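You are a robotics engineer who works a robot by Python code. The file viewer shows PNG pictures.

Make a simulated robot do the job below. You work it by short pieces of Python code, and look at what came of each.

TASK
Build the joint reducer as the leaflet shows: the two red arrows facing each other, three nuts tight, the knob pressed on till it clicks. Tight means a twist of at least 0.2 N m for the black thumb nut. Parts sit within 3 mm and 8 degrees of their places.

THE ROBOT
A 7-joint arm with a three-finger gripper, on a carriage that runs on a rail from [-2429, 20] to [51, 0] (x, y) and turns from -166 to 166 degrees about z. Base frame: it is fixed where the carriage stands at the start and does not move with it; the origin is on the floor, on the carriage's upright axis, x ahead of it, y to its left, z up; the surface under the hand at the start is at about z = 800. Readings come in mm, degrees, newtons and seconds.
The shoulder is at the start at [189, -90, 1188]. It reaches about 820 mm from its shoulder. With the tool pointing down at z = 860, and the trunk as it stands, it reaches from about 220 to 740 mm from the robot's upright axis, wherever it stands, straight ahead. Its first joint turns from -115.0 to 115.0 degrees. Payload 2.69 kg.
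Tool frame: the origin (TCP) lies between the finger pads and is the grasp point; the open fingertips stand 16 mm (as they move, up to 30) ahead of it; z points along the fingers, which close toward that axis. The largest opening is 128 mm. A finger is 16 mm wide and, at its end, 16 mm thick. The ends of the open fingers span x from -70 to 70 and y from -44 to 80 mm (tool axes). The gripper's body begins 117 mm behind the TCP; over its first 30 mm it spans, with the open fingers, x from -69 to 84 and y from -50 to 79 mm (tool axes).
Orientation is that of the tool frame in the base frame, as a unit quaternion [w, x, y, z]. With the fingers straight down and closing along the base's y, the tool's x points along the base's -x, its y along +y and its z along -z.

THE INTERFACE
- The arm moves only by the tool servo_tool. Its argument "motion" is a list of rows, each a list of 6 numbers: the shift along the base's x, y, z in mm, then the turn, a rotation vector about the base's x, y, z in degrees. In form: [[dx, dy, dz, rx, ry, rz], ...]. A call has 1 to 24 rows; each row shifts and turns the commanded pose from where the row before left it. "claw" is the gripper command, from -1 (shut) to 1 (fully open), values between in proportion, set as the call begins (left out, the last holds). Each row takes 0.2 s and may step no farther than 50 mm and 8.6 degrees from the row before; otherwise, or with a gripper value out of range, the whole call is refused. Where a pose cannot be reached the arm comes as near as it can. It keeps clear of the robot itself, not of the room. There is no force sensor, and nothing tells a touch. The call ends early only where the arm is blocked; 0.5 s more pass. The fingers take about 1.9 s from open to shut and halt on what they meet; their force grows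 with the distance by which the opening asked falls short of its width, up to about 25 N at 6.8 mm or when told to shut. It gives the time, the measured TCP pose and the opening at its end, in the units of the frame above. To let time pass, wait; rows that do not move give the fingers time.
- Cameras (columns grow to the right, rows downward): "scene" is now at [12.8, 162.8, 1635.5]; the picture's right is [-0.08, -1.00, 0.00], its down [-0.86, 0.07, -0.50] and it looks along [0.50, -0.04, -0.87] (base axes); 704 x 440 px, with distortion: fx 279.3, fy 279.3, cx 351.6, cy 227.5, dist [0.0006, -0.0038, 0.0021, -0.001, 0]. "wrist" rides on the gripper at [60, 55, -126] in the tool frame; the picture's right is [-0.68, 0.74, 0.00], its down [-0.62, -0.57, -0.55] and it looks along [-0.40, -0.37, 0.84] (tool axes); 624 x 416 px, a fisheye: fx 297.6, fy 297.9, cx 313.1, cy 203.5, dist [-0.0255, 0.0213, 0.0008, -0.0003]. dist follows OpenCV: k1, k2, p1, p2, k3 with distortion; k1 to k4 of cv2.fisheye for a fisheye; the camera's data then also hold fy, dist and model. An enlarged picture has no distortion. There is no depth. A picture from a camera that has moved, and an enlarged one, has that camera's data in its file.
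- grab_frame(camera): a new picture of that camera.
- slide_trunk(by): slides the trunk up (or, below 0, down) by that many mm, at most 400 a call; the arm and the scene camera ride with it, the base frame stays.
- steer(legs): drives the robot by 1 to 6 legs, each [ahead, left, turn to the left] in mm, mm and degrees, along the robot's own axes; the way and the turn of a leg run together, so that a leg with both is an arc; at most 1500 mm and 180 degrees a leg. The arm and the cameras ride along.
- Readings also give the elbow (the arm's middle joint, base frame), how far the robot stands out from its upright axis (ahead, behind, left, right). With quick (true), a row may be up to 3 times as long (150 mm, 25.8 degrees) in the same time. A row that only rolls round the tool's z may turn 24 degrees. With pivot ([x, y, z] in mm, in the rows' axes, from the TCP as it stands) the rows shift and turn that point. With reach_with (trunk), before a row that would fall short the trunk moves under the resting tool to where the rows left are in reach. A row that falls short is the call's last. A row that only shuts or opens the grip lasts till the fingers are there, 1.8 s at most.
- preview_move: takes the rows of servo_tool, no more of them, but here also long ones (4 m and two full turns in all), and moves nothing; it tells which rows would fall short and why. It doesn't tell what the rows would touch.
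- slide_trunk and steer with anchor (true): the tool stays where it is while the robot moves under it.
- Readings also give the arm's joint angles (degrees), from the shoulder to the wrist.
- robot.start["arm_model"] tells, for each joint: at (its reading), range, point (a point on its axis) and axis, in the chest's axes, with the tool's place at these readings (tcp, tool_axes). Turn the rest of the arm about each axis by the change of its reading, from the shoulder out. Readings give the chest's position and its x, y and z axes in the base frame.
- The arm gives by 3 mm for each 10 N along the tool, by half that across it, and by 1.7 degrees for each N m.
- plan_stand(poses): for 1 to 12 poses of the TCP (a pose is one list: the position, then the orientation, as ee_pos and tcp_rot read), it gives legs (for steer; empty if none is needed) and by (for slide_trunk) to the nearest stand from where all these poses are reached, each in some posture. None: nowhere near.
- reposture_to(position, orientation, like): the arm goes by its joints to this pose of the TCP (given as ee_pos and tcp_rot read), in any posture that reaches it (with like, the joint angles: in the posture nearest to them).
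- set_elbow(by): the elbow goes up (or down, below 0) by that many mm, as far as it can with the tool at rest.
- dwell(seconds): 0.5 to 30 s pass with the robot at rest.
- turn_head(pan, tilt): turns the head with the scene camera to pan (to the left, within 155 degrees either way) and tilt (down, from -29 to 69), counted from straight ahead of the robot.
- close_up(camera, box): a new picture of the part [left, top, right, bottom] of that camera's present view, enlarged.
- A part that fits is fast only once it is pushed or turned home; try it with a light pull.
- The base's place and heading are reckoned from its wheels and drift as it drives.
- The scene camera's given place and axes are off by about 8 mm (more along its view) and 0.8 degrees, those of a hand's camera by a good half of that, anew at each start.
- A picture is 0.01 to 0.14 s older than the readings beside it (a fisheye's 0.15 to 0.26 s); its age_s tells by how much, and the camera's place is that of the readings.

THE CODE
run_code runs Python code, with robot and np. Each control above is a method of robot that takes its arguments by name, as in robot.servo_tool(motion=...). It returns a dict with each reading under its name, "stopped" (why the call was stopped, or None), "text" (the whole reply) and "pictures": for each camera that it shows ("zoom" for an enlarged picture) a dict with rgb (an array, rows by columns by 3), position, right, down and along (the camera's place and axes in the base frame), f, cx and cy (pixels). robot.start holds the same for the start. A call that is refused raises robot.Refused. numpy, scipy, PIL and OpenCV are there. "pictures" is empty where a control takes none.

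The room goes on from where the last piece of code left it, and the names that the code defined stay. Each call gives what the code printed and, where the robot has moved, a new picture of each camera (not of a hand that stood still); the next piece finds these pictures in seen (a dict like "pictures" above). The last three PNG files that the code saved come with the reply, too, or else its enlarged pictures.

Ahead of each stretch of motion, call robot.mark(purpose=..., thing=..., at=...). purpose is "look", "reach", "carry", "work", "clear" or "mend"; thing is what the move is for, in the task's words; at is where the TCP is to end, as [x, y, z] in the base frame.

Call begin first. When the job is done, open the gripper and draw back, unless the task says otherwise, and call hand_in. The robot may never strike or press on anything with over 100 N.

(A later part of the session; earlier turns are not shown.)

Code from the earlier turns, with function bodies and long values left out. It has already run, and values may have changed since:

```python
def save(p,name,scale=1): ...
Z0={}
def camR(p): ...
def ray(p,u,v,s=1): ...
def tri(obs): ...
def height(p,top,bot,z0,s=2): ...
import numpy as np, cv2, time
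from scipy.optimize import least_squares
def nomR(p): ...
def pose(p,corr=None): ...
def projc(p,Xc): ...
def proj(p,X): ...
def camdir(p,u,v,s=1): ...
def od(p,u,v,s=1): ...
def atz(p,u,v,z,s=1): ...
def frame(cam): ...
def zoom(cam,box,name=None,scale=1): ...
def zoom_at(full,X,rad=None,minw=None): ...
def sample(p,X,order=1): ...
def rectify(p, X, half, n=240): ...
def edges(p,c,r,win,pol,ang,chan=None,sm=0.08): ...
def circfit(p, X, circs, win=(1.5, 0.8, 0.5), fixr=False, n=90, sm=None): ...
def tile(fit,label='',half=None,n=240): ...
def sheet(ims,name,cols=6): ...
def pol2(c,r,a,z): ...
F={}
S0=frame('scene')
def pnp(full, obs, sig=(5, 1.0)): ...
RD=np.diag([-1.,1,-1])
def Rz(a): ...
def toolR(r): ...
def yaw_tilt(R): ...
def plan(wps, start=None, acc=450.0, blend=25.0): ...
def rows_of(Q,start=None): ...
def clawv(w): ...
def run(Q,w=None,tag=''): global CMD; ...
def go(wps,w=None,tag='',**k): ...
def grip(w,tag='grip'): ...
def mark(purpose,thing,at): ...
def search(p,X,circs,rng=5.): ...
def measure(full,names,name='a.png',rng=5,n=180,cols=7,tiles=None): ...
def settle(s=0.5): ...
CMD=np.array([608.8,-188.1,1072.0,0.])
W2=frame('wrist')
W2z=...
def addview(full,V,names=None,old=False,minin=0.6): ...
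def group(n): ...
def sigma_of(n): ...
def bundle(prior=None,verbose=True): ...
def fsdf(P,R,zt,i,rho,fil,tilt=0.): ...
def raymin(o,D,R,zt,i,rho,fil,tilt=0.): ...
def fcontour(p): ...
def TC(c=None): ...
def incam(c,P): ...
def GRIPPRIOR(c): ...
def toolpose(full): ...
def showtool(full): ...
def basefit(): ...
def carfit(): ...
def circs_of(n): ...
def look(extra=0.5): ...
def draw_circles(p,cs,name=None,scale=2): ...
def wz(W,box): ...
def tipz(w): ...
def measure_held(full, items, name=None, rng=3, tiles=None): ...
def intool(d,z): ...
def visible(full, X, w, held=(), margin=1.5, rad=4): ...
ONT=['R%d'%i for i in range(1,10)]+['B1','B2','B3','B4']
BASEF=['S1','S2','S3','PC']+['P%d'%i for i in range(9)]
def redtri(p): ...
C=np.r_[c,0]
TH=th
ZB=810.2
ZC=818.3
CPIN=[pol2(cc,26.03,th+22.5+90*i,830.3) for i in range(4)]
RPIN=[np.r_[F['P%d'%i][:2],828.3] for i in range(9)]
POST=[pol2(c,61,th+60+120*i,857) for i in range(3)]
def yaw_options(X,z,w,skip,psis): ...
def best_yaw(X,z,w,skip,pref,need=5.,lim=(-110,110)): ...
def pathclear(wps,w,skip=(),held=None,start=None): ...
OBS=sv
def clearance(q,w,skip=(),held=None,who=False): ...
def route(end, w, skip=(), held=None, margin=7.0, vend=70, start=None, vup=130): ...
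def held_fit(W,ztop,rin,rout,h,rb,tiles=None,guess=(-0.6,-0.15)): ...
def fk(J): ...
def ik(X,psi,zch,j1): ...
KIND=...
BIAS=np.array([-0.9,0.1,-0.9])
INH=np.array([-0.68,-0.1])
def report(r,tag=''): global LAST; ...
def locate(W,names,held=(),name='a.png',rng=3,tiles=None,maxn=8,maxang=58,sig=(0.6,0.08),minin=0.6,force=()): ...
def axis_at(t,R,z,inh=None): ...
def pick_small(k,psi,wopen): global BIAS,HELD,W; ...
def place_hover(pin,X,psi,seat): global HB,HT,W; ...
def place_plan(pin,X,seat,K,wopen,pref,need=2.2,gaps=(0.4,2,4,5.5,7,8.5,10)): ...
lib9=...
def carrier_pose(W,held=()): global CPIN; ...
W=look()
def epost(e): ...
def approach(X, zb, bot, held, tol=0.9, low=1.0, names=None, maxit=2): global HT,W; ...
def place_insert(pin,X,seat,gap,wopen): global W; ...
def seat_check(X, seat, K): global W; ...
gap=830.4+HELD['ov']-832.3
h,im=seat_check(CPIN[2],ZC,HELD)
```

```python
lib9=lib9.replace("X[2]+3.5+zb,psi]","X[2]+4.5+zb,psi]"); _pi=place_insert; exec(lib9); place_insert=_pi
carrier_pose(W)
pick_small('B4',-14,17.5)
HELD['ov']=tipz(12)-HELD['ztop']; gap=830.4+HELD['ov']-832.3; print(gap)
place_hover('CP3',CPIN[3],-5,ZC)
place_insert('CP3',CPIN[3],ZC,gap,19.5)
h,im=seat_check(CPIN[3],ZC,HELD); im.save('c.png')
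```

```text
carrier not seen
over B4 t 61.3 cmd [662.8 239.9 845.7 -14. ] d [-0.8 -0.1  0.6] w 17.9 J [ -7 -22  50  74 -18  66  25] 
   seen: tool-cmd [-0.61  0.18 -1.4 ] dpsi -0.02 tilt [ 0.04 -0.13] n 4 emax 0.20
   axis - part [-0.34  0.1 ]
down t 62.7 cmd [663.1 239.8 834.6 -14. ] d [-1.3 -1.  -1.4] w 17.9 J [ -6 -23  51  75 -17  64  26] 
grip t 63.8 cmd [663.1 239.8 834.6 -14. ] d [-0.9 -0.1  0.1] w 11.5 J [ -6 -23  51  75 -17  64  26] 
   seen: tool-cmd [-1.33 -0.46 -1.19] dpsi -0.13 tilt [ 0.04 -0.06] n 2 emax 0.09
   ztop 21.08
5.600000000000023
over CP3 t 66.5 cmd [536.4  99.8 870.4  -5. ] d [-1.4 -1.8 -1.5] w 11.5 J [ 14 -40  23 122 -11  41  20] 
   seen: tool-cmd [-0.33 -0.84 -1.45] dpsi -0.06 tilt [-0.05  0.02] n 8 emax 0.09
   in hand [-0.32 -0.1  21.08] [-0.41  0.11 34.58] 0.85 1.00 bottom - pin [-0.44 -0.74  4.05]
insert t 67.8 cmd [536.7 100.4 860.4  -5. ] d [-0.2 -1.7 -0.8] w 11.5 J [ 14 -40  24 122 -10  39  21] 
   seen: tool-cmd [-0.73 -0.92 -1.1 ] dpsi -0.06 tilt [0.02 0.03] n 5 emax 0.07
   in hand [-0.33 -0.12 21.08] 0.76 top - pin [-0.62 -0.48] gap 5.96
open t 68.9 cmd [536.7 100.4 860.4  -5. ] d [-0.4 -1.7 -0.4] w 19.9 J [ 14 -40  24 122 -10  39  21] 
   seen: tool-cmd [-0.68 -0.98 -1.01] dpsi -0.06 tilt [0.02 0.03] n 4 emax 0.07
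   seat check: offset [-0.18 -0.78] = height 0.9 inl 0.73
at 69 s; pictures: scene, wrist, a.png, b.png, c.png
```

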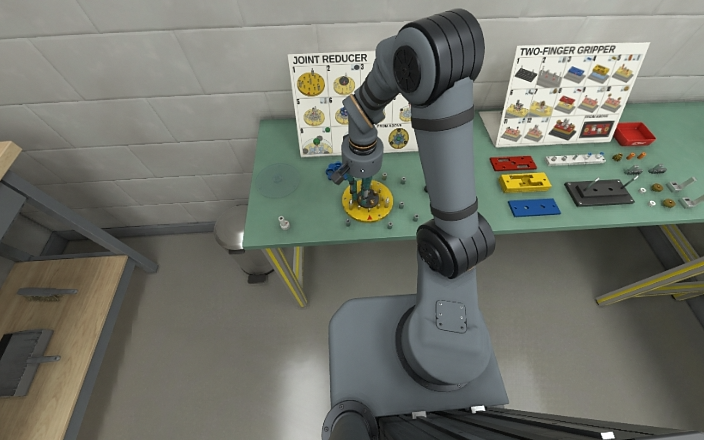

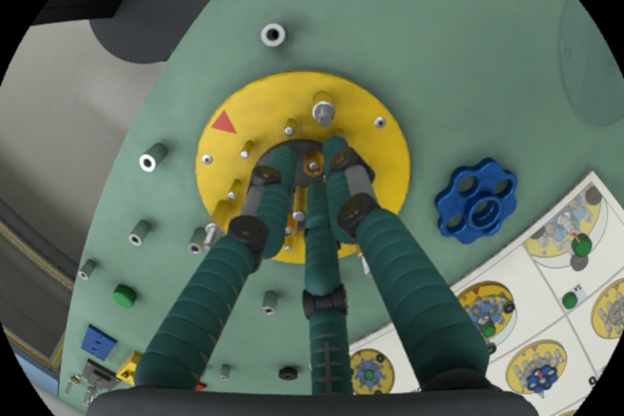

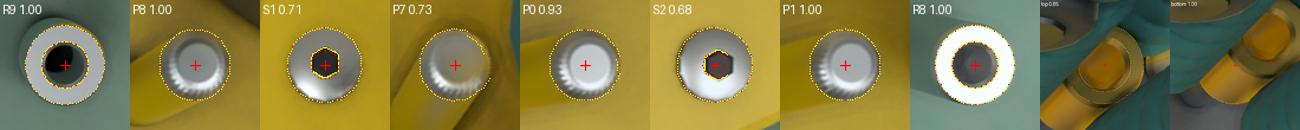

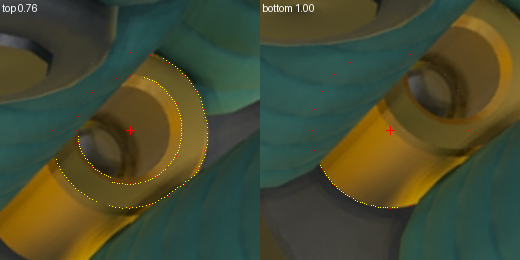

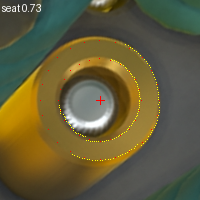

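```python
def circs_of(n):
    if n[0] in 'Rr': return [(3.8,1),(6.5,-1)]
    if n[0]=='B': return [(3.8,1),(5.5,-1,[0.8,0.2,-0.5])]
    if n[0]=='b': return [(3.8,0),(5.5,0)]
    if n[0]=='T': return [(2.0,0)]
    if n[0]=='N': return [(3.3,1)]
    if n=='K': return [(14,0)]
    if n=='SH': return [(4.6,1),(6.6,-1)]
    if n[0]=='S': return [(1.5,1),(3.85,1,[0.5,0.2,-0.7])]
    if n=='PC': return [(3.92,1,[0.4,0.3,-0.7])]
    if n[0] in 'PQ': return [(2.92,1,[0.4,0.3,-0.7])]
    if n=='DH': return [(13.3,0),(15.9,0)]
def go(wps,w=None,tag='',**k):
    Q=plan(wps,**k)
    if len(Q)<=24:
        s=robot.preview_move(motion=rows_of(Q))['text']
        if not s.startswith('every row'): print(s); raise RuntimeError('reach')
    return run(Q,w,tag)
P=Z0['base']; P['pose']=S0['pose']; Pw=W2z['base']
T=[]
for i,(a,b) in enumerate([((1029,416),(215,994)),((665,3),(960,1089)),((398,452),(727,308))]):
    X,e=tri([od(P,*a,2),od(Pw,*b,2)]); f=circfit(Pw,X,[(2.0,0)],win=(0.5,0.3,0.25)); T.append(tile(f,'T%d'%i,n=150)); print(X,np.array(e),f['c'],f['r'],POST[i]); F['T%d'%i]=f['c']
V=measure(W,['T2'],None,rng=2,tiles=T); X,e=tri([(W['pose'][0],W['pose'][1]@V['T2']['d']),(W2['pose'][0],(F['T2']-W2['pose'][0])/np.linalg.norm(F['T2']-W2['pose'][0])),od(P,398,452,2)]); print(X,np.array(e),V['T2']['c'])
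sheet(T,'a.png')
sv=dict(OBS); pref=-5
for i in (7,3,1,0,5,6,8,4,2):
    r=place_plan('P%d'%i,RPIN[i],ZB,KIND['R'],19.5,pref,need=2.0,gaps=(0.4,10)); print(i,r); OBS['P%d'%i]=(*RPIN[i][:2],7,832.3); pref=r[0]
OBS=sv
for k in ONT: print(k,robot.preview_move(motion=[[*(F[k][:2]-CMD[:2]),841-CMD[2],0,0,0]])['text'][:200])
```

```text
[515.13  22.55 857.26] [0.1 0.1] [515.21  22.47 857.26] [2.] [515.96  23.35 857.  ]
[609.49  75.29 854.49] [0.41 0.41] [610.05  74.96 854.49] [1.98] [607.78  75.62 857.  ]
[515.79 130.05 857.3 ] [0.05 0.05] [515.84 129.91 857.3 ] [1.99] [516.6 129.  857. ]
[516.21 130.03 856.61] [0.31 0.29 0.06] [516.29 130.35 857.3 ]
7 (np.float64(-3.0), 0.4, np.float64(2.781360211863028))
3 (np.float64(-13.0), 0.4, np.float64(2.7549757129692303))
1 (np.float64(17.0), 0.4, np.float64(2.8424913791970337))
0 (np.float64(49.0), 0.4, np.float64(3.1501567623995044))
5 (np.float64(49.0), 0.4, np.float64(3.3047566779393858))
6 (np.float64(31.0), 0.4, np.float64(3.6111944627360266))
8 None
Traceback (most recent call last):
  File "code45", line 28, in <module>
    r=place_plan('P%d'%i,RPIN[i],ZB,KIND['R'],19.5,pref,need=2.0,gaps=(0.4,10)); print(i,r); OBS['P%d'%i]=(*RPIN[i][:2],7,832.3); pref=r[0]
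                                                                                                                                       ~^^^
TypeError: 'NoneType' object is not subscriptable
at 69 s; pictures: a.png
```

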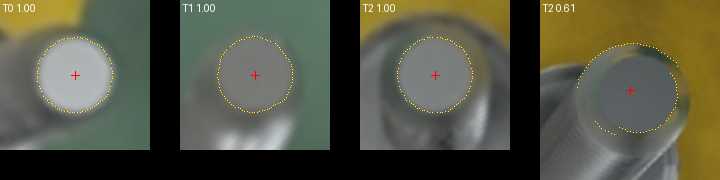

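```python
OBS=dict(sv)
f=circfit(Pw,atz(Pw,960,1089,857.2,2),[(2.0,0)],win=(0.5,0.3,0.25)); F['T1']=f['c']
for i in (0,2): F['T%d'%i]=circfit(Pw,np.r_[F['T%d'%i][:2],857.2],[(2.0,0)],win=(0.5,0.3,0.25))['c']
POST=[F['T%d'%i].copy() for i in range(3)]
for i in range(3):
    d=(POST[i]-C)[:2]; print(POST[i],np.linalg.norm(d),np.degrees(np.arctan2(d[1],d[0]))%360)
    OBS['post%d'%i]=(*POST[i][:2],6,840.5); OBS['stud%d'%i]=(*POST[i][:2],3,857.3)
BASEF+=['T0','T1','T2']
for k in ONT: print(k,robot.preview_move(motion=[[*(F[k][:2]-CMD[:2]),841-CMD[2],0,0,0]])['text'][:150])
PEND={'b%d'%i:np.r_[CPIN[i][:2],832.3] for i in range(4)}
def register(W,held=()):
    if len(W['used'])<4: return
    o=pose(W)[0]
    for k in list(PEND):
        X=PEND[k]
        if np.hypot(*(X-o)[:2])>0.65*(o[2]-X[2]) or not visible(W,X,W['w'],held,rad=7,margin=0.5): continue
        F[k]=X; V=measure(W,[k],None,rng=1.5)
        if k in V and V[k]['inl']>0.8 and np.linalg.norm(V[k]['c']-X)<1.1: F[k]=V[k]['c']; BASEF.append(k); PEND.pop(k); print('   landmark',k,(F[k]-X)[:2])
def roller(k,i,ppick=None,high=False):
    pin='P%d'%i; X=RPIN[i]; K=KIND['R']
    psi,gap,cl=place_plan(pin,X,ZB,K,19.5,CMD[3],need=2.0,gaps=(10.3,) if high else (0.4,10.3))
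    pp,clp=best_yaw(F[k],K['top']-K['ov']+tipz(14),19.5,[k],(CMD[3]+psi)/2,need=6); print('plan',k,pin,'pick yaw',pp,'%.1f'%clp,'place yaw',psi,'gap',gap,'%.1f'%cl)
    pick_small(k,pp,19.5)
    if gap>5: gap=834.4+tipz(14)-HELD['ztop']-832.2
    place_hover(pin,X,psi,ZB); register(W,[(7,HELD['ztop'],HELD['ztop']+22)])
    place_insert(pin,X,ZB,gap,19.5)
    h,im=seat_check(X,ZB,HELD); im.save('c.png'); PEND['r%d'%i]=np.r_[X[:2],832.2]; register(W)
    assert abs(h)<1.8,'seat'
roller('R9',7)
```

```text
[515.21  22.44 857.2 ] 62.16139122229359 239.47797872620217
[608.7   75.58 857.2 ] 61.916779636590995 359.62030053600785
[515.86 129.91 857.2 ] 62.16151494363957 119.83537660507214
R1 every row is in reach
R2 every row is in reach
R3 every row is in reach
R4 every row is in reach
R5 every row is in reach
R6 every row is in reach
R7 every row is in reach
R8 every row is in reach
R9 every row is in reach
plan R9 P7 pick yaw 32.0 6.1 place yaw -5.0 gap 0.4 2.9
over R9 t 71.6 cmd [467.  141.1 854.   32. ] d [-2.  -0.4 -0.4] w 19.9 J [ 11 -51  20 133  -8  31   0] 
   seen: tool-cmd [-2.49 -0.42 -0.58] dpsi -0.13 tilt [0.03 0.21] n 4 emax 0.25
   axis - part [-2.42 -0.51]
down t 73.2 cmd [468.6 141.4 841.5  32. ] d [-1.2 -0.7  0.7] w 19.9 J [ 12 -51  22 133  -7  28   0] 
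grip t 73.9 cmd [468.6 141.4 841.5  32. ] d [-1.  -0.7  0.6] w 13.5 J [ 12 -51  22 133  -7  28   0] 
   seen: tool-cmd [-1.43 -0.35  0.05] dpsi -0.12 tilt [0.13 0.19] n 5 emax 0.22
   ztop 21.40
over P7 t 76.9 cmd [538.5 121.4 876.7  -5. ] d [-1.5 -3.3  0.8] w 13.5 J [ 10 -38  22 120 -11  44  21] 
   seen: tool-cmd [-1.24 -2.66 -0.58] dpsi 0.10 tilt [ 0.26 -0.05] n 6 emax 0.17
   in hand [-0.14 -0.25 21.39] [-0.15 -0.27 42.89] 0.72 1.00 bottom - pin [-1.59 -2.69  4.92]
Traceback (most recent call last):
  File "code46", line 30, in <module>
    roller('R9',7)
    ~~~~~~^^^^^^^^
  File "code46", line 26, in roller
    place_hover(pin,X,psi,ZB); register(W,[(7,HELD['ztop'],HELD['ztop']+22)])
    ~~~~~~~~~~~^^^^^^^^^^^^^^
AssertionError: in hand
at 77 s; pictures: scene, wrist, a.png
```

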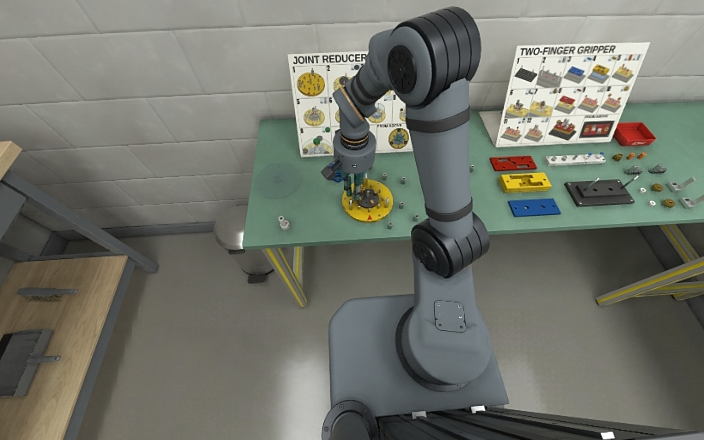

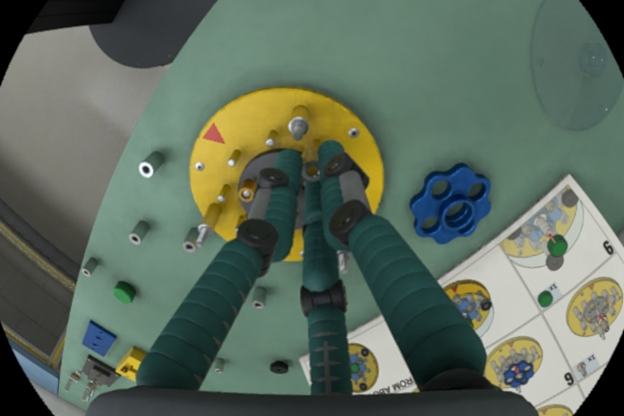

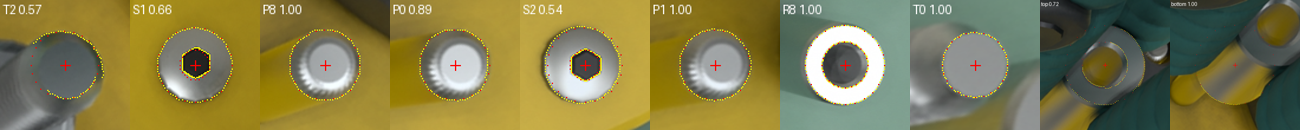

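```python
lib9=lib9.replace("INH=np.array([-0.72,-0.1])","INH=np.array([-0.45,-0.2])").replace("np.linalg.norm(top[:2]-INH)<0.6","np.linalg.norm(top[:2]-INH)<0.85").replace("BIAS=np.array([-0.2,0.1,-1.0])","BIAS=np.array([-0.7,-0.2,-0.9])").replace("guess=HB","guess=HB").replace("K['dia']/2,tiles=T); sheet([","K['dia']/2,tiles=T,guess=INH); sheet(["); _pi=place_insert; exec(lib9); place_insert=_pi
def finish(i,gap):
    pin='P%d'%i; X=RPIN[i]
    place_insert(pin,X,ZB,gap,19.5)
    h,im=seat_check(X,ZB,HELD); im.save('c.png'); PEND['r%d'%i]=np.r_[X[:2],832.2]; register(W)
    assert abs(h)<1.8,'seat'
finish(7,0.4)
```

```text
align t 78.0 cmd [539.8 122.9 874.   -5. ] d [-0.6 -2.7 -2.2] w 13.5 J [ 10 -38  23 120 -11  43  22] 
   seen: tool-cmd [-0.9  -1.49 -1.55] dpsi 0.13 tilt [ 0.24 -0.11] n 4 emax 0.05
   bottom - pin [ 0.1  -0.1   1.24]
insert t 79.8 cmd [539.7 122.9 855.5  -5. ] d [-1.  -1.8 -2.2] w 13.5 J [ 10 -38  26 121 -10  38  23] 
   seen: tool-cmd [-0.88 -1.46 -2.16] dpsi 0.09 tilt [ 0.16 -0.1 ] n 5 emax 0.15
   in hand [-0.18 -0.24 21.4 ] 0.65 top - pin [ 0.04 -0.1 ] gap -0.21
open t 80.9 cmd [539.7 122.9 855.5  -5. ] d [-1.1 -1.8 -2.2] w 20.0 J [ 10 -38  26 121 -10  38  23] 
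   seen: tool-cmd [-0.87 -1.45 -2.14] dpsi 0.09 tilt [ 0.16 -0.1 ] n 5 emax 0.15
   seat check: offset [-0.09 -0.05] = height -0.1 inl 0.83
at 81 s; pictures: scene, wrist, b.png, c.png
```

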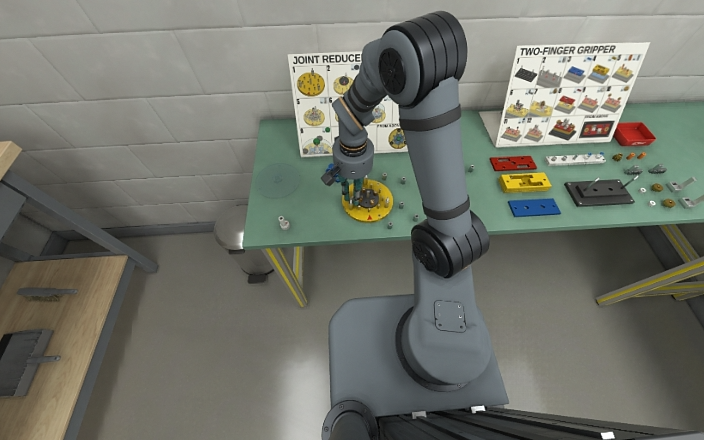

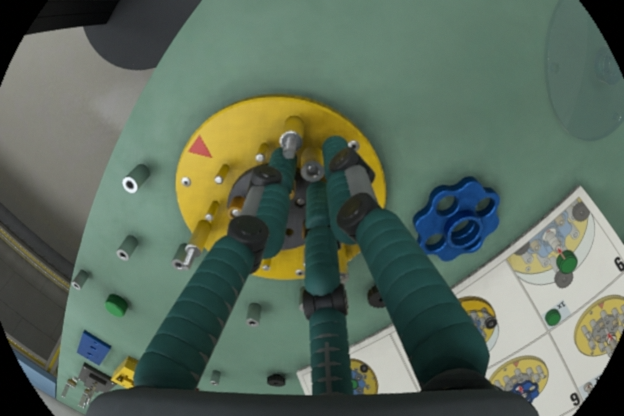

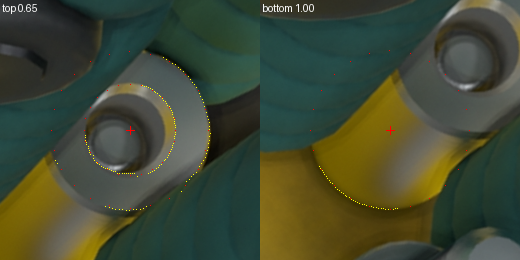

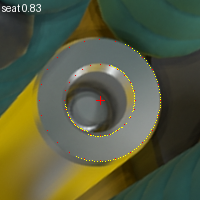

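```python
def register(W,held=()):
    if len(W['used'])<4: return
    o=pose(W)[0]
    for k in list(PEND):
        X=PEND[k]
        if np.hypot(*(X-o)[:2])>1.0*(o[2]-X[2]) or not visible(W,X,W['w'],held,rad=6,margin=0): continue
        F[k]=X; V=measure(W,[k],None,rng=1.5)
        if k in V and V[k]['inl']>0.72 and np.linalg.norm(V[k]['c']-X)<1.1: F[k]=V[k]['c']; BASEF.append(k); PEND.pop(k); print('   landmark',k,(F[k]-X)[:2])
def roller(k,i,high=False):
    pin='P%d'%i; X=RPIN[i]; K=KIND['R']
    psi,gap,cl=place_plan(pin,X,ZB,K,19.5,CMD[3],need=2.0,gaps=(10.3,) if high else (0.4,10.3))
    pp,clp=best_yaw(F[k],K['top']-K['ov']+tipz(14),19.5,[k],(CMD[3]+psi)/2,need=6); print('plan',k,pin,'pick yaw',pp,'%.1f'%clp,'place yaw',psi,'gap',gap,'%.1f'%cl)
    pick_small(k,pp,19.5)
    if 'used' in W: register(W,[(7,HELD['ztop'],HELD['ztop']+22)])
    if gap>5: gap=834.6+tipz(14)-HELD['ztop']-832.2
    place_hover(pin,X,psi,ZB); register(W,[(7,HELD['ztop'],HELD['ztop']+22)])
    finish(i,gap)
roller('R5',3); roller('R6',1)
```

```text
plan R5 P3 pick yaw -9.0 28.2 place yaw -13.0 gap 0.4 2.8
over R5 t 83.9 cmd [611.9 -46.2 853.9  -9. ] d [-0.2 -1.5 -2. ] w 19.9 J [ 24 -26  33 108 -12  46  -1] 
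   seen: tool-cmd [ 1.12 -1.31 -1.79] dpsi 0.15 tilt [ 0.22 -0.12] n 6 emax 0.21
   axis - part [ 1.88 -0.98]
down t 85.2 cmd [610.8 -45.8 842.8  -9. ] d [-2.4 -0.9 -1.6] w 20.0 J [ 24 -26  34 109 -11  43   0] 
grip t 86.3 cmd [610.8 -45.8 842.8  -9. ] d [-2.3 -0.8 -1.5] w 13.6 J [ 24 -26  34 109 -11  43   0] 
   seen: tool-cmd [-1.27  0.56 -2.49] dpsi 0.16 tilt [ 0.16 -0.14] n 6 emax 0.12
   ztop 20.08
over P3 t 88.6 cmd [569.9  36.4 875.3 -13. ] d [-0.3 -0.  -1.5] w 13.3 J [ 16 -30  24 117 -12  45  16] 
   seen: tool-cmd [ 0.21 -0.35 -0.25] dpsi -0.11 tilt [0.01 0.04] n 8 emax 0.07
   in hand [-0.75 -0.29 20.07] [-0.39 -0.59 41.58] 0.66 0.88 bottom - pin [ 0.73 -0.51  5.2 ]
   landmark b0 [ 0.43 -0.6 ]
   landmark b1 [0.34 0.2 ]
   landmark b2 [-0.2  0.4]
   landmark b3 [-0.19 -0.44]
   landmark r7 [-0.03  0.34]
insert t 90.5 cmd [569.4  36.8 852.9 -13. ] d [ 0.7 -1.8 -1. ] w 13.3 J [ 16 -30  27 119 -10  39  17] 
   seen: tool-cmd [-0.09 -0.57 -0.9 ] dpsi -0.10 tilt [0.07 0.1 ] n 6 emax 0.11
   in hand [-0.72 -0.34 20.08] 0.54 top - pin [ 0.29 -0.19] gap -0.25
open t 91.5 cmd [569.4  36.8 852.9 -13. ] d [ 0.5 -1.8 -1. ] w 19.5 J [ 16 -31  27 119 -10  39  17] 
   seen: tool-cmd [-0.13 -0.55 -0.88] dpsi -0.10 tilt [0.07 0.1 ] n 6 emax 0.11
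   seat check: offset [-0.34 -0.32] = height 0.1 inl 0.87
plan R6 P1 pick yaw 15.0 6.2 place yaw 16.0 gap 0.4 2.7
over R6 t 94.0 cmd [517.5 -24.7 853.9  15. ] d [-1.8 -0.9 -2.4] w 19.5 J [ 30 -41  22 131  -8  32 -12] 
   seen: tool-cmd [-1.67 -0.1  -2.18] dpsi -0.08 tilt [0.08 0.14] n 6 emax 0.25
   axis - part [-1.04  0.14]
down t 95.4 cmd [518.1 -24.9 843.2  15. ] d [-2.6 -2.4 -1.4] w 19.5 J [ 30 -40  24 131  -7  30 -12] 
grip t 96.1 cmd [518.1 -24.9 843.2  15. ] d [-2.7 -2.4 -1.5] w 13.7 J [ 30 -40  24 131  -7  30 -12] 
   seen: tool-cmd [-0.45 -1.07 -1.75] dpsi -0.14 tilt [0.12 0.15] n 6 emax 0.25
   ztop 21.20
   landmark r3 [-0.02 -0.21]
over P1 t 98.9 cmd [511.6  46.9 876.4  16. ] d [ 0.3 -2.5 -0.7] w 13.7 J [ 21 -42  17 130 -10  38  -4] 
   seen: tool-cmd [-0.43 -1.19 -1.08] dpsi -0.09 tilt [ 0.12 -0.22] n 7 emax 0.19
   in hand [-0.71 -0.24 21.2 ] [-0.8  -0.03 42.7 ] 0.78 1.00 bottom - pin [ 0.72 -0.65  4.37]
align t 99.8 cmd [510.9  46.9 874.3  16. ] d [ 0.2 -1.2 -1.2] w 13.7 J [ 21 -42  18 130 -10  38  -4] 
   seen: tool-cmd [-0.9  -1.02 -1.01] dpsi -0.11 tilt [ 0.03 -0.16] n 6 emax 0.23
   bottom - pin [-0.44 -0.5   2.27]
insert t 101.7 cmd [511.2  47.3 854.8  16. ] d [-0.3 -0.7 -0.8] w 13.7 J [ 21 -43  21 131  -8  32  -2] 
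   seen: tool-cmd [-0.28 -0.97 -1.12] dpsi -0.10 tilt [ 0.19 -0.1 ] n 6 emax 0.12
   in hand [-0.7  -0.29 21.2 ] 0.77 top - pin [ 0.37 -0.32] gap 0.30
open t 102.8 cmd [511.2  47.3 854.8  16. ] d [-0.1 -0.8 -0.7] w 19.5 J [ 21 -43  21 131  -8  32  -2] 
   seen: tool-cmd [-0.28 -0.98 -1.1 ] dpsi -0.09 tilt [ 0.19 -0.1 ] n 6 emax 0.12
   seat check: offset [ 0.07 -0.03] = height 0.1 inl 0.82
at 103 s; pictures: scene, wrist, a.png, b.png, c.png
```

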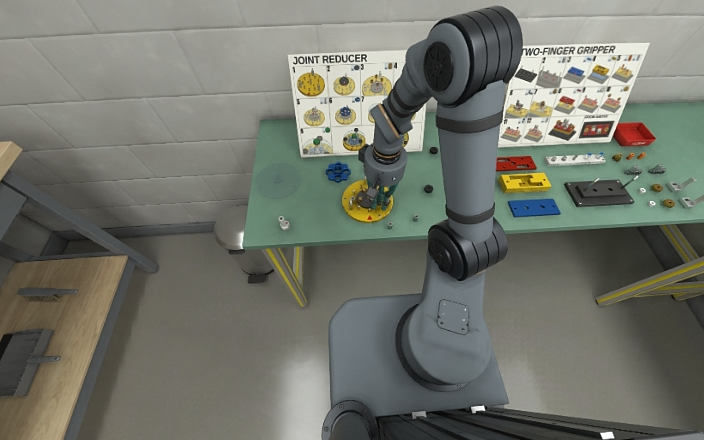

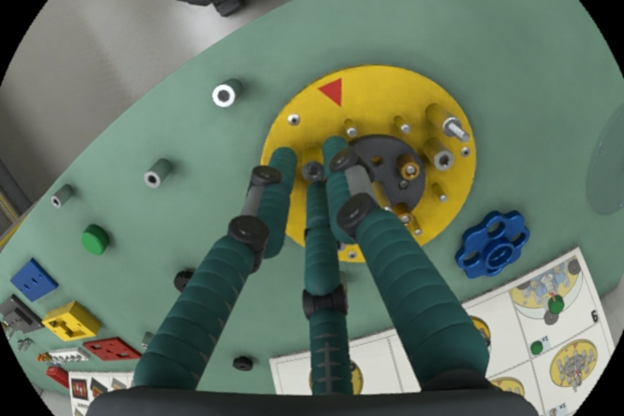

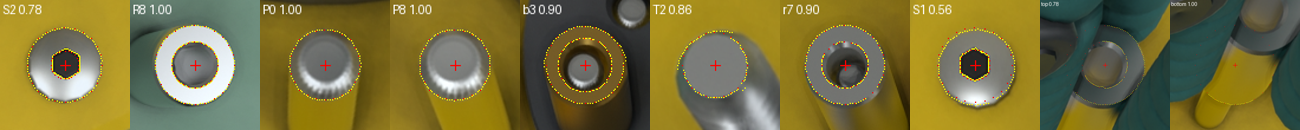

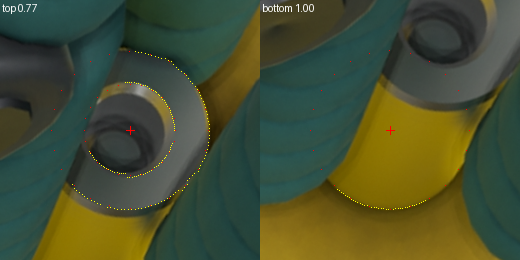

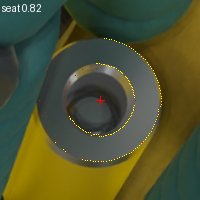

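```python
def pick_small(k,psi,wopen):
    global W,HELD
    K=KIND[k[0]]; X=F[k]; zg=K['top']-K['ov']+tipz(K['dia']); off=(Rz(psi)@RD@np.r_[INH,0])[:2]; up=K['ov']+5
    end=np.r_[X[:2]-off,zg+up,psi]; end[:3]-=BIAS
    wps=route(end,wopen,vend=70); mark('reach',K['name'],[X[0],X[1],zg]); go(wps,tag='over '+k,w=wopen if abs(LAST['gripper_width']-wopen)>3 else None)
    W=look(); t,ps,R=locate(W,ONT+BASEF,force=[k],maxang=62,maxn=6); assert k in W['used'] or len(W['used'])>=4
    register(W)
    e=axis_at(t,R,t[2]-X[2])-X; print('   axis - part',e[:2]); assert np.linalg.norm(e[:2])<4
    e0=t[:2]-CMD[:2]; x,y=CMD[:2]-e[:2]+e0-epost(e0)
    go([(x,y,CMD[2]-3.5,psi,20,1.5),(x,y,CMD[2]-(t[2]-zg),psi,40)],tag='down')
    W=look(); t,ps,R=locate(W,ONT+BASEF,force=[k],maxang=62,maxn=5,name=None); e=axis_at(t,R,t[2]-X[2])-X; print('   axis - part',e[:2]); tz=t[2] if len(W['used'])>=3 else 0.5*(zg+t[2])
    if np.linalg.norm(e[:2])>1.6: go([(CMD[0]-0.6*e[0],CMD[1]-0.6*e[1],CMD[2],psi,15)],tag='centre')
    grip(K['dia']-4.5); ONT.remove(k); OBS.pop(k)
    assert abs(LAST['gripper_width']-K['dia']+0.4)<1.2,'width'
    HELD=dict(K,k=k,ztop=tz-K['top']); print('   ztop %.2f'%HELD['ztop']); W={}
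roller('R8',0); roller('R4',5); roller('R7',6)
```

```text
plan R8 P0 pick yaw 32.0 13.0 place yaw 49.0 gap 0.4 3.2
over R8 t 105.4 cmd [449.   20.3 854.9  32. ] d [-1.8 -1.5  0.1] w 19.5 J [ 36 -63  16 140  -8  28 -11] 
   seen: tool-cmd [-1.57 -1.97 -0.16] dpsi 0.02 tilt [-0.19  0.06] n 2 emax 0.05
Traceback (most recent call last):
  File "code49", line 17, in <module>
    roller('R8',0); roller('R4',5); roller('R7',6)
    ~~~~~~^^^^^^^^
  File "code48", line 14, in roller
    pick_small(k,pp,19.5)
    ~~~~~~~~~~^^^^^^^^^^^
  File "code49", line 7, in pick_small
    W=look(); t,ps,R=locate(W,ONT+BASEF,force=[k],maxang=62,maxn=6); assert k in W['used'] or len(W['used'])>=4
                                                                            ^^^^^^^^^^^^^^^^^^^^^^^^^^^^^^^^^^^
AssertionError
at 106 s; pictures: scene, wrist, a.png
```

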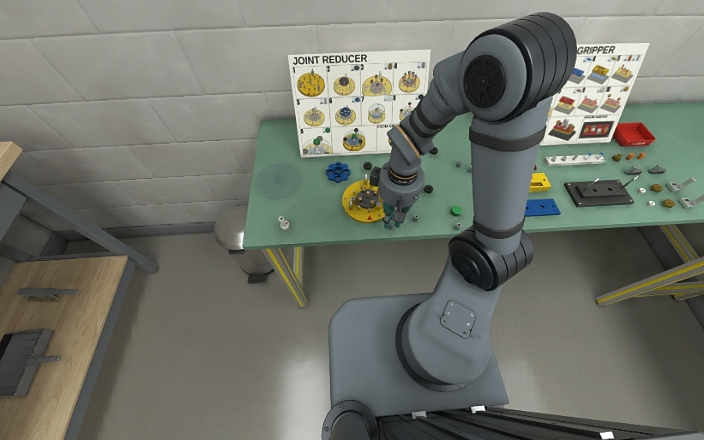

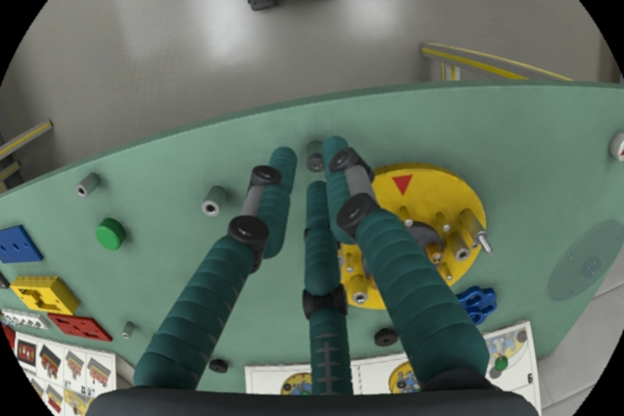

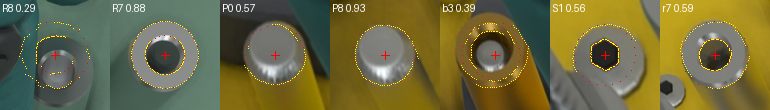

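```python
_circs=circs_of
FORCE=set()
def circs_of(n):
    if n in FORCE and n[0]=='R': return [(3.8,0),(6.5,0)]
    return _circs(n)
def pick_hover(k,psi,wopen):
    K=KIND[k[0]]; X=F[k]; zg=K['top']-K['ov']+tipz(K['dia']); off=(Rz(psi)@RD@np.r_[INH,0])[:2]; up=K['ov']+5
    end=np.r_[X[:2]-off,zg+up,psi]; end[:3]-=BIAS
    wps=route(end,wopen,vend=70); mark('reach',K['name'],[X[0],X[1],zg]); go(wps,tag='over '+k,w=wopen if abs(LAST['gripper_width']-wopen)>3 else None)
def pick_rest(k):
    global W,HELD
    K=KIND[k[0]]; X=F[k]; zg=K['top']-K['ov']+tipz(K['dia']); psi=CMD[3]; FORCE.add(k)
    W=look(); t,ps,R=locate(W,ONT+BASEF,force=[k],maxang=62,maxn=6,rng=4); assert k in W['used'] or len(W['used'])>=4
    register(W)
    e=axis_at(t,R,t[2]-X[2])-X; print('   axis - part',e[:2]); assert np.linalg.norm(e[:2])<4
    e0=t[:2]-CMD[:2]; x,y=CMD[:2]-e[:2]+e0-epost(e0)
    go([(x,y,CMD[2]-3.5,psi,20,1.5),(x,y,CMD[2]-(t[2]-zg),psi,40)],tag='down')
    W=look(); t,ps,R=locate(W,ONT+BASEF,force=[k],maxang=62,maxn=5,name=None); e=axis_at(t,R,t[2]-X[2])-X; print('   axis - part',e[:2]); tz=t[2] if len(W['used'])>=3 else 0.5*(zg+t[2])
    if np.linalg.norm(e[:2])>1.6 and (k in W['used'] or len(W['used'])>=3): go([(CMD[0]-0.6*e[0],CMD[1]-0.6*e[1],CMD[2],psi,15)],tag='centre')
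    grip(K['dia']-4.5); ONT.remove(k); OBS.pop(k)
    assert abs(LAST['gripper_width']-K['dia']+0.4)<1.2,'width'
    HELD=dict(K,k=k,ztop=tz-K['top']); print('   ztop %.2f'%HELD['ztop']); W={}
def pick_small(k,psi,wopen): pick_hover(k,psi,wopen); pick_rest(k)
pick_rest('R8'); place_hover('P0',RPIN[0],49,ZB); register(W,[(7,HELD['ztop'],HELD['ztop']+22)]); finish(0,0.4)
roller('R4',5)
```

```text
seen: tool-cmd [-1.57 -2.02 -0.08] dpsi 0.02 tilt [-0.2   0.06] n 3 emax 0.06
   axis - part [-0.91 -1.93]
down t 107.4 cmd [449.5  21.3 841.   32. ] d [-2.7 -2.   0.2] w 19.5 J [ 40 -69  21 138  -7  25  -9] 
   seen: tool-cmd [-2.44 -1.17 -0.17] dpsi -0.01 tilt [-0.13  0.08] n 3 emax 0.07
   axis - part [-1.3  -0.06]
grip t 108.4 cmd [449.5  21.3 841.   32. ] d [-2.5 -1.2  0.8] w 13.4 J [ 40 -69  21 138  -7  25  -9] 
   ztop 20.68
over P0 t 110.1 cmd [501.   76.3 875.9  49. ] d [-0.4 -2.1 -0.8] w 13.4 J [ 32 -63  22 123 -11  42 -28] 
   seen: tool-cmd [-0.72 -2.36 -0.5 ] dpsi -0.25 tilt [-0.22 -0.16] n 5 emax 0.21
   in hand [-0.63 -0.68 20.68] [-0.86 -0.43 42.18] 0.69 1.00 bottom - pin [ 0.54 -2.16  4.95]
align t 111.2 cmd [500.4  77.3 873.2  49. ] d [ 0.1 -2.9 -1.3] w 13.4 J [ 32 -63  22 123 -11  41 -27] 
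   seen: tool-cmd [-0.04 -1.99 -1.4 ] dpsi -0.24 tilt [-0.19 -0.17] n 5 emax 0.21
   bottom - pin [ 0.64 -0.74  1.31]
align t 112.0 cmd [499.9  77.8 873.2  49. ] d [ 0.5 -3.5 -1.2] w 13.4 J [ 32 -63  22 123 -11  41 -27] 
   seen: tool-cmd [ 0.47 -2.61 -1.38] dpsi -0.25 tilt [-0.19 -0.17] n 5 emax 0.21
   bottom - pin [ 0.7  -0.83  1.32]
insert t 114.0 cmd [499.4  78.4 854.7  49. ] d [ 0.4 -2.2 -0.1] w 13.4 J [ 32 -64  25 124 -10  36 -25] 
   seen: tool-cmd [-0.23 -2.34 -1.38] dpsi -0.16 tilt [-0.06 -0.3 ] n 3 emax 0.13
   in hand [-0.63 -0.66 20.68] 0.77 top - pin [-0.48 -0.2 ] gap 0.40
open t 115.1 cmd [499.4  78.4 854.7  49. ] d [-0.  -3.  -1.8] w 19.6 J [ 32 -64  25 124  -9  36 -26] 
   seen: tool-cmd [-0.92 -2.24 -1.48] dpsi 0.13 tilt [-0.1   0.08] n 3 emax 0.21
   seat check: offset [-0.08 -0.25] = height -0.2 inl 0.79
plan R4 P5 pick yaw 35.0 6.1 place yaw 49.0 gap 0.4 3.3
over R4 t 117.8 cmd [632.6  11.8 854.9  35. ] d [-0.8 -2.1 -0.9] w 19.6 J [ 31 -44  39  95 -14  54 -37] 
   seen: tool-cmd [-0.94 -1.52 -1.2 ] dpsi 0.12 tilt [0.04 0.14] n 6 emax 0.24
   axis - part [-0.32 -1.29]
down t 119.2 cmd [632.8  12.4 842.2  35. ] d [-1.6 -1.6 -2. ] w 19.6 J [ 31 -44  40  95 -14  52 -36] 
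   seen: tool-cmd [-1.48 -1.63 -1.19] dpsi 0.12 tilt [0.08 0.13] n 6 emax 0.23
   axis - part [-0.66 -0.86]
grip t 120.5 cmd [632.8  12.4 842.2  35. ] d [-1.8 -1.6 -1.9] w 13.6 J [ 31 -44  40  95 -14  52 -36] 
   ztop 20.77
over P5 t 122.7 cmd [590.4  91.5 876.   49. ] d [-1.2 -1.  -2.2] w 13.6 J [ 26 -51  33 101 -14  54 -38] 
   seen: tool-cmd [-1.43 -1.42 -1.43] dpsi -0.19 tilt [0.04 0.28] n 8 emax 0.15
   in hand [-0.62 -0.73 20.76] [-1.09 -0.54 42.26] 0.79 1.00 bottom - pin [-0.26 -0.93  4.02]
   landmark r1 [-0.06  0.21]
   landmark r0 [-0.25 -0.1 ]
align t 123.7 cmd [590.3  91.7 874.2  49. ] d [-0.3 -2.4 -1.4] w 13.6 J [ 26 -51  33 101 -14  54 -38] 
   seen: tool-cmd [-1.33 -1.76 -1.31] dpsi -0.25 tilt [0.01 0.24] n 6 emax 0.07
   bottom - pin [-0.24 -1.08  2.31]
align t 124.5 cmd [590.5  92.5 873.4  49. ] d [-0.6 -3.4 -0.5] w 13.6 J [ 26 -51  33 101 -14  54 -38] 
   seen: tool-cmd [-1.44 -2.53 -0.5 ] dpsi -0.25 tilt [0.01 0.23] n 6 emax 0.08
   bottom - pin [-0.18 -1.09  2.32]
insert t 126.3 cmd [590.6  93.2 853.9  49. ] d [-1.3 -2.  -1.5] w 13.6 J [ 26 -51  36 102 -13  50 -36] 
   seen: tool-cmd [-1.11 -1.58 -1.27] dpsi -0.22 tilt [-0.14  0.22] n 5 emax 0.07
   in hand [-0.87 -0.72 20.77] 0.67 top - pin [0.36 0.28] gap -0.38
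open t 127.4 cmd [590.6  93.2 853.9  49. ] d [-1.2 -0.8 -2.3] w 19.8 J [ 26 -51  36 102 -13  50 -36] 
   seen: tool-cmd [-1.13 -0.44 -2.3 ] dpsi -0.17 tilt [-0.14  0.17] n 5 emax 0.06
   seat check: offset [0.2  0.22] = height 0.4 inl 0.83
   landmark r5 [-0.29  0.28]
at 128 s; pictures: scene, wrist, a.png, b.png, c.png
```

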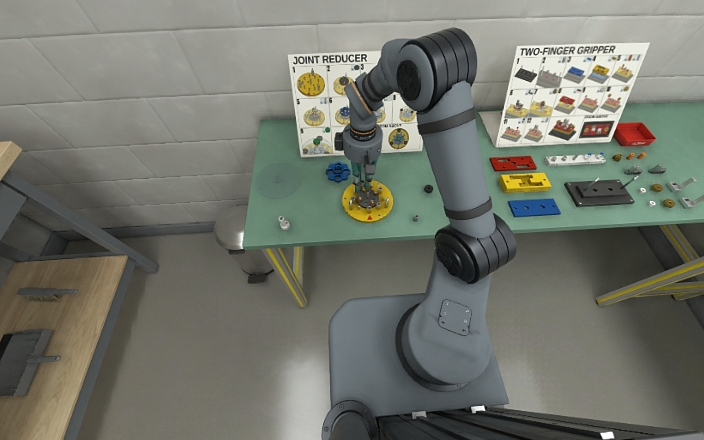

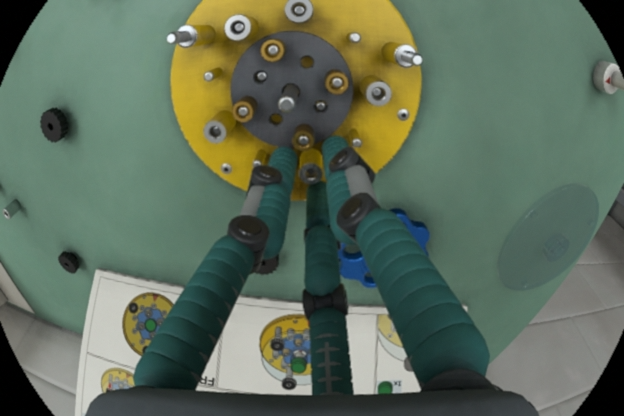

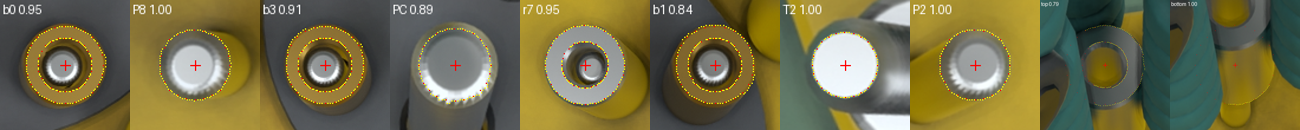

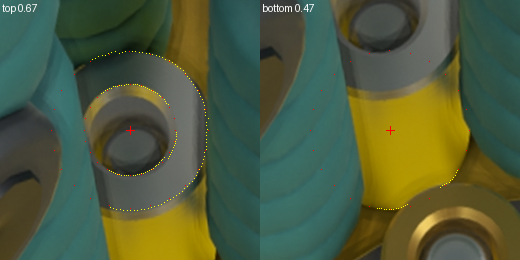

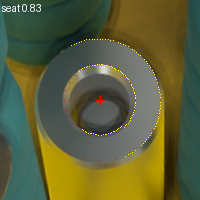

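```python
BIAS=np.array([-0.9,-1.1,-1.1])
def epost(e): return 0.6*e+0.4*BIAS[:2]
def approach(X,zb,bot,held,tol=1.15,low=1.0,names=None,maxit=2):
    global W,HT
    t,ps,R=HT; err=(t+R@bot-X)[:2]
    for it in range(maxit):
        if np.linalg.norm(err)<=tol: break
        e0=t[:2]-CMD[:2]; d=-err+(e0-epost(e0) if it==0 else 0); dz=max(0,t[2]-zb-X[2]-low-(0.7 if it==0 else 0))
        go([(CMD[0]+d[0],CMD[1]+d[1],CMD[2]-dz,CMD[3],15)],tag='align')
        W=look(); HT=locate(W,names or ONT+BASEF,held=held,maxn=6,name=None); t,ps,R=HT; err=(t+R@bot-X)[:2]; print('   bottom - pin',t+R@bot-X)
    return t,R,err
INH=np.array([-0.55,-0.35])
roller('R7',6); roller('R1',8,high=True)
```

```text
plan R7 P6 pick yaw 40.0 61.2 place yaw 31.0 gap 0.4 3.6
over R7 t 130.4 cmd [469.5 -58.8 855.1  40. ] d [-1.  -3.1 -0.9] w 19.8 J [ 48 -60  19 135  -8  30 -36] 
   seen: tool-cmd [ 0.01 -3.38 -0.67] dpsi -0.13 tilt [ 0.1  -0.12] n 6 emax 0.17
   axis - part [ 0.98 -2.22]
down t 131.9 cmd [468.9 -57.5 841.6  40. ] d [-1.7 -1.6 -1.2] w 19.8 J [ 48 -60  21 136  -6  27 -34] 
   seen: tool-cmd [-0.77 -1.81 -0.25] dpsi -0.14 tilt [ 0.15 -0.17] n 4 emax 0.08
   axis - part [-0.43  0.66]
grip t 133.4 cmd [468.9 -57.5 841.6  40. ] d [-1.8 -1.8 -1. ] w 13.6 J [ 48 -60  21 136  -6  27 -34] 
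   ztop 21.19
over P6 t 136.3 cmd [570.3 116.9 876.5  31. ] d [-0.8 -1.9  0.5] w 13.6 J [ 23 -52  30 106 -14  52 -16] 
   seen: tool-cmd [-1.83 -1.21  0.54] dpsi 0.10 tilt [0.16 0.17] n 8 emax 0.19
   in hand [-0.33 -0.69 21.19] [-0.21 -0.62 42.69] 0.79 0.95 bottom - pin [-1.21 -0.4   6.09]
align t 137.4 cmd [571.2 117.3 872.7  31. ] d [-2.  -1.4  1. ] w 13.6 J [ 23 -51  30 106 -13  51 -16] 
   seen: tool-cmd [-1.82 -1.82  0.74] dpsi 0.00 tilt [0.11 0.23] n 4 emax 0.15
   bottom - pin [-0.41 -0.7   2.41]
insert t 139.3 cmd [571.5 117.7 853.   31. ] d [-0.9 -1.3  0.7] w 13.6 J [ 23 -52  33 106 -12  47 -14] 
   seen: tool-cmd [-1.52 -1.53  0.29] dpsi -0.09 tilt [-0.02  0.06] n 6 emax 0.18
   in hand [-0.39 -0.65 21.19] 0.78 top - pin [0.49 0.07] gap -0.06
open t 140.5 cmd [571.5 117.7 853.   31. ] d [-0.7 -1.3 -0.7] w 19.5 J [ 23 -52  33 106 -12  47 -14] 
   seen: tool-cmd [-1.05 -0.99 -0.56] dpsi -0.13 tilt [0.07 0.08] n 5 emax 0.16
   seat check: offset [ 0.46 -0.09] = height 0.9 inl 0.82
Traceback (most recent call last):
  File "code51", line 14, in <module>
    roller('R7',6); roller('R1',8,high=True)
                    ~~~~~~^^^^^^^^^^^^^^^^^^
  File "code48", line 12, in roller
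    psi,gap,cl=place_plan(pin,X,ZB,K,19.5,CMD[3],need=2.0,gaps=(10.3,) if high else (0.4,10.3))
    ^^^^^^^^^^
TypeError: cannot unpack non-iterable NoneType object
at 141 s; pictures: scene, wrist, a.png, b.png, c.png
```

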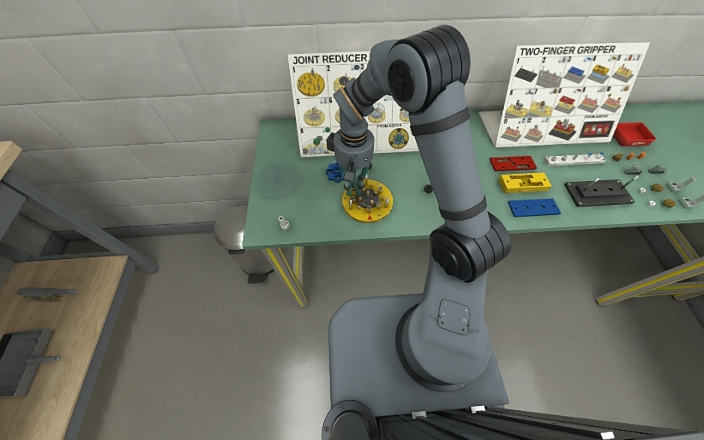

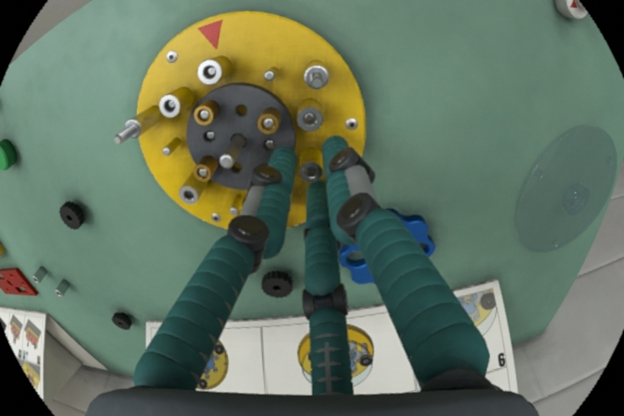

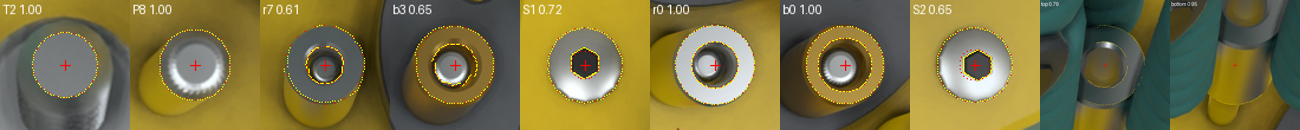

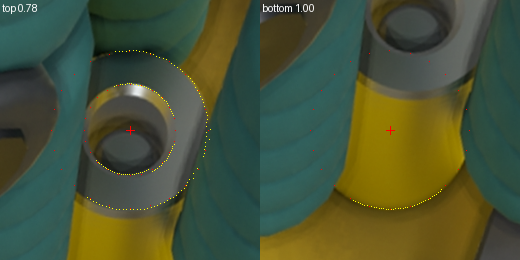

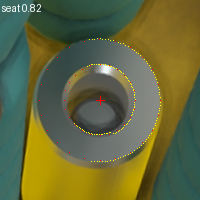

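```python
def roller_high(k,i):
    pin='P%d'%i; X=RPIN[i]; K=KIND['R']; ps=np.arange(-60,61,1.); z=834.6+tipz(19.5)
    skip=[n for n in OBS if n[0]=='P' and n!='PC' or n[:2]=='CP']+['carrier','base']
    cl=yaw_options(X,z,19.5,skip,ps); ok=cl>=min(6,cl.max()-0.5); cl2=np.array([clearance(np.r_[X[:2],z,p],19.5,[pin,'carrier','base']) for p in ps])
    j=np.where(ok)[0][np.abs(ps[ok]-CMD[3]*0.5).argmin()]; psi=ps[j]
    pp,clp=best_yaw(F[k],K['top']-K['ov']+tipz(14),19.5,[k],(CMD[3]+psi)/2,need=6); print('plan',k,pin,'pick yaw',pp,'%.1f'%clp,'place yaw',psi,'%.1f %.1f'%(cl[j],cl2[j]))
    pick_small(k,pp,19.5)
    gap=z-HELD['ztop']-832.2; print('   gap %.1f'%gap)
    place_hover(pin,X,psi,ZB); register(W,[(7,HELD['ztop'],HELD['ztop']+22)])
    finish(i,gap)
roller_high('R1',8)
```

```text
plan R1 P8 pick yaw 37.0 17.3 place yaw 44.0 6.1 2.3
over R1 t 144.2 cmd [ 431.7 -175.4  855.1   37. ] d [-1.6  0.5  0.1] w 19.5 J [ 63 -54  18 137  -7  29 -53] 
   seen: tool-cmd [-1.02 -0.34  0.43] dpsi -0.05 tilt [0.02 0.31] n 5 emax 0.28
   axis - part [-0.31  0.77]
down t 145.6 cmd [ 432.  -175.8  840.5   37. ] d [-0.8 -0.2  0.3] w 19.5 J [ 63 -55  21 137  -6  25 -52] 
   seen: tool-cmd [-1.14 -1.    0.19] dpsi -0.03 tilt [ 0.09 -0.08] n 1 emax 0.05
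   axis - part [ 0.05 -0.34]
grip t 146.6 cmd [ 432.  -175.8  840.5   37. ] d [-1.  -0.1  0.6] w 13.6 J [ 63 -55  21 137  -6  25 -52] 
   ztop 20.65
   gap 11.0
over P8 t 149.7 cmd [511.9 106.8 876.   44. ] d [-2.7 -0.9  0.3] w 13.6 J [ 26 -60  23 120 -11  44 -21] 
   seen: tool-cmd [-2.62  0.32 -0.96] dpsi 0.07 tilt [-0.05  0.03] n 6 emax 0.15
   in hand [-1.03 -0.58 20.65] [-0.94 -0.29 42.15] 0.74 0.95 bottom - pin [-1.5   1.7   4.59]
align t 150.9 cmd [512.7 105.7 873.6  44. ] d [-3.4 -0.2 -0.7] w 13.6 J [ 26 -59  23 120 -11  43 -22] 
   seen: tool-cmd [-2.29 -0.47 -0.91] dpsi 0.10 tilt [-0.05 -0.01] n 6 emax 0.14
   bottom - pin [-0.33 -0.23  2.26]
insert t 152.3 cmd [512.9 105.8 864.7  44. ] d [-2.5 -1.  -1.4] w 13.6 J [ 29 -63  26 118 -11  42 -21] 
   seen: tool-cmd [-1.61 -0.55 -1.41] dpsi 0.04 tilt [-0.01  0.02] n 6 emax 0.15
   in hand [-0.97 -0.63 20.65] 0.66 top - pin [ 0.82 -0.33] gap 10.47
open t 153.3 cmd [512.9 105.8 864.7  44. ] d [-2.5 -0.8 -1.5] w 19.7 J [ 29 -63  26 118 -11  42 -21] 
   seen: tool-cmd [-1.39 -0.66 -1.7 ] dpsi 0.00 tilt [0.   0.04] n 4 emax 0.11
   seat check: offset [-0.04 -0.51] = height -0.1 inl 0.79
at 154 s; pictures: scene, wrist, a.png, b.png, c.png
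```

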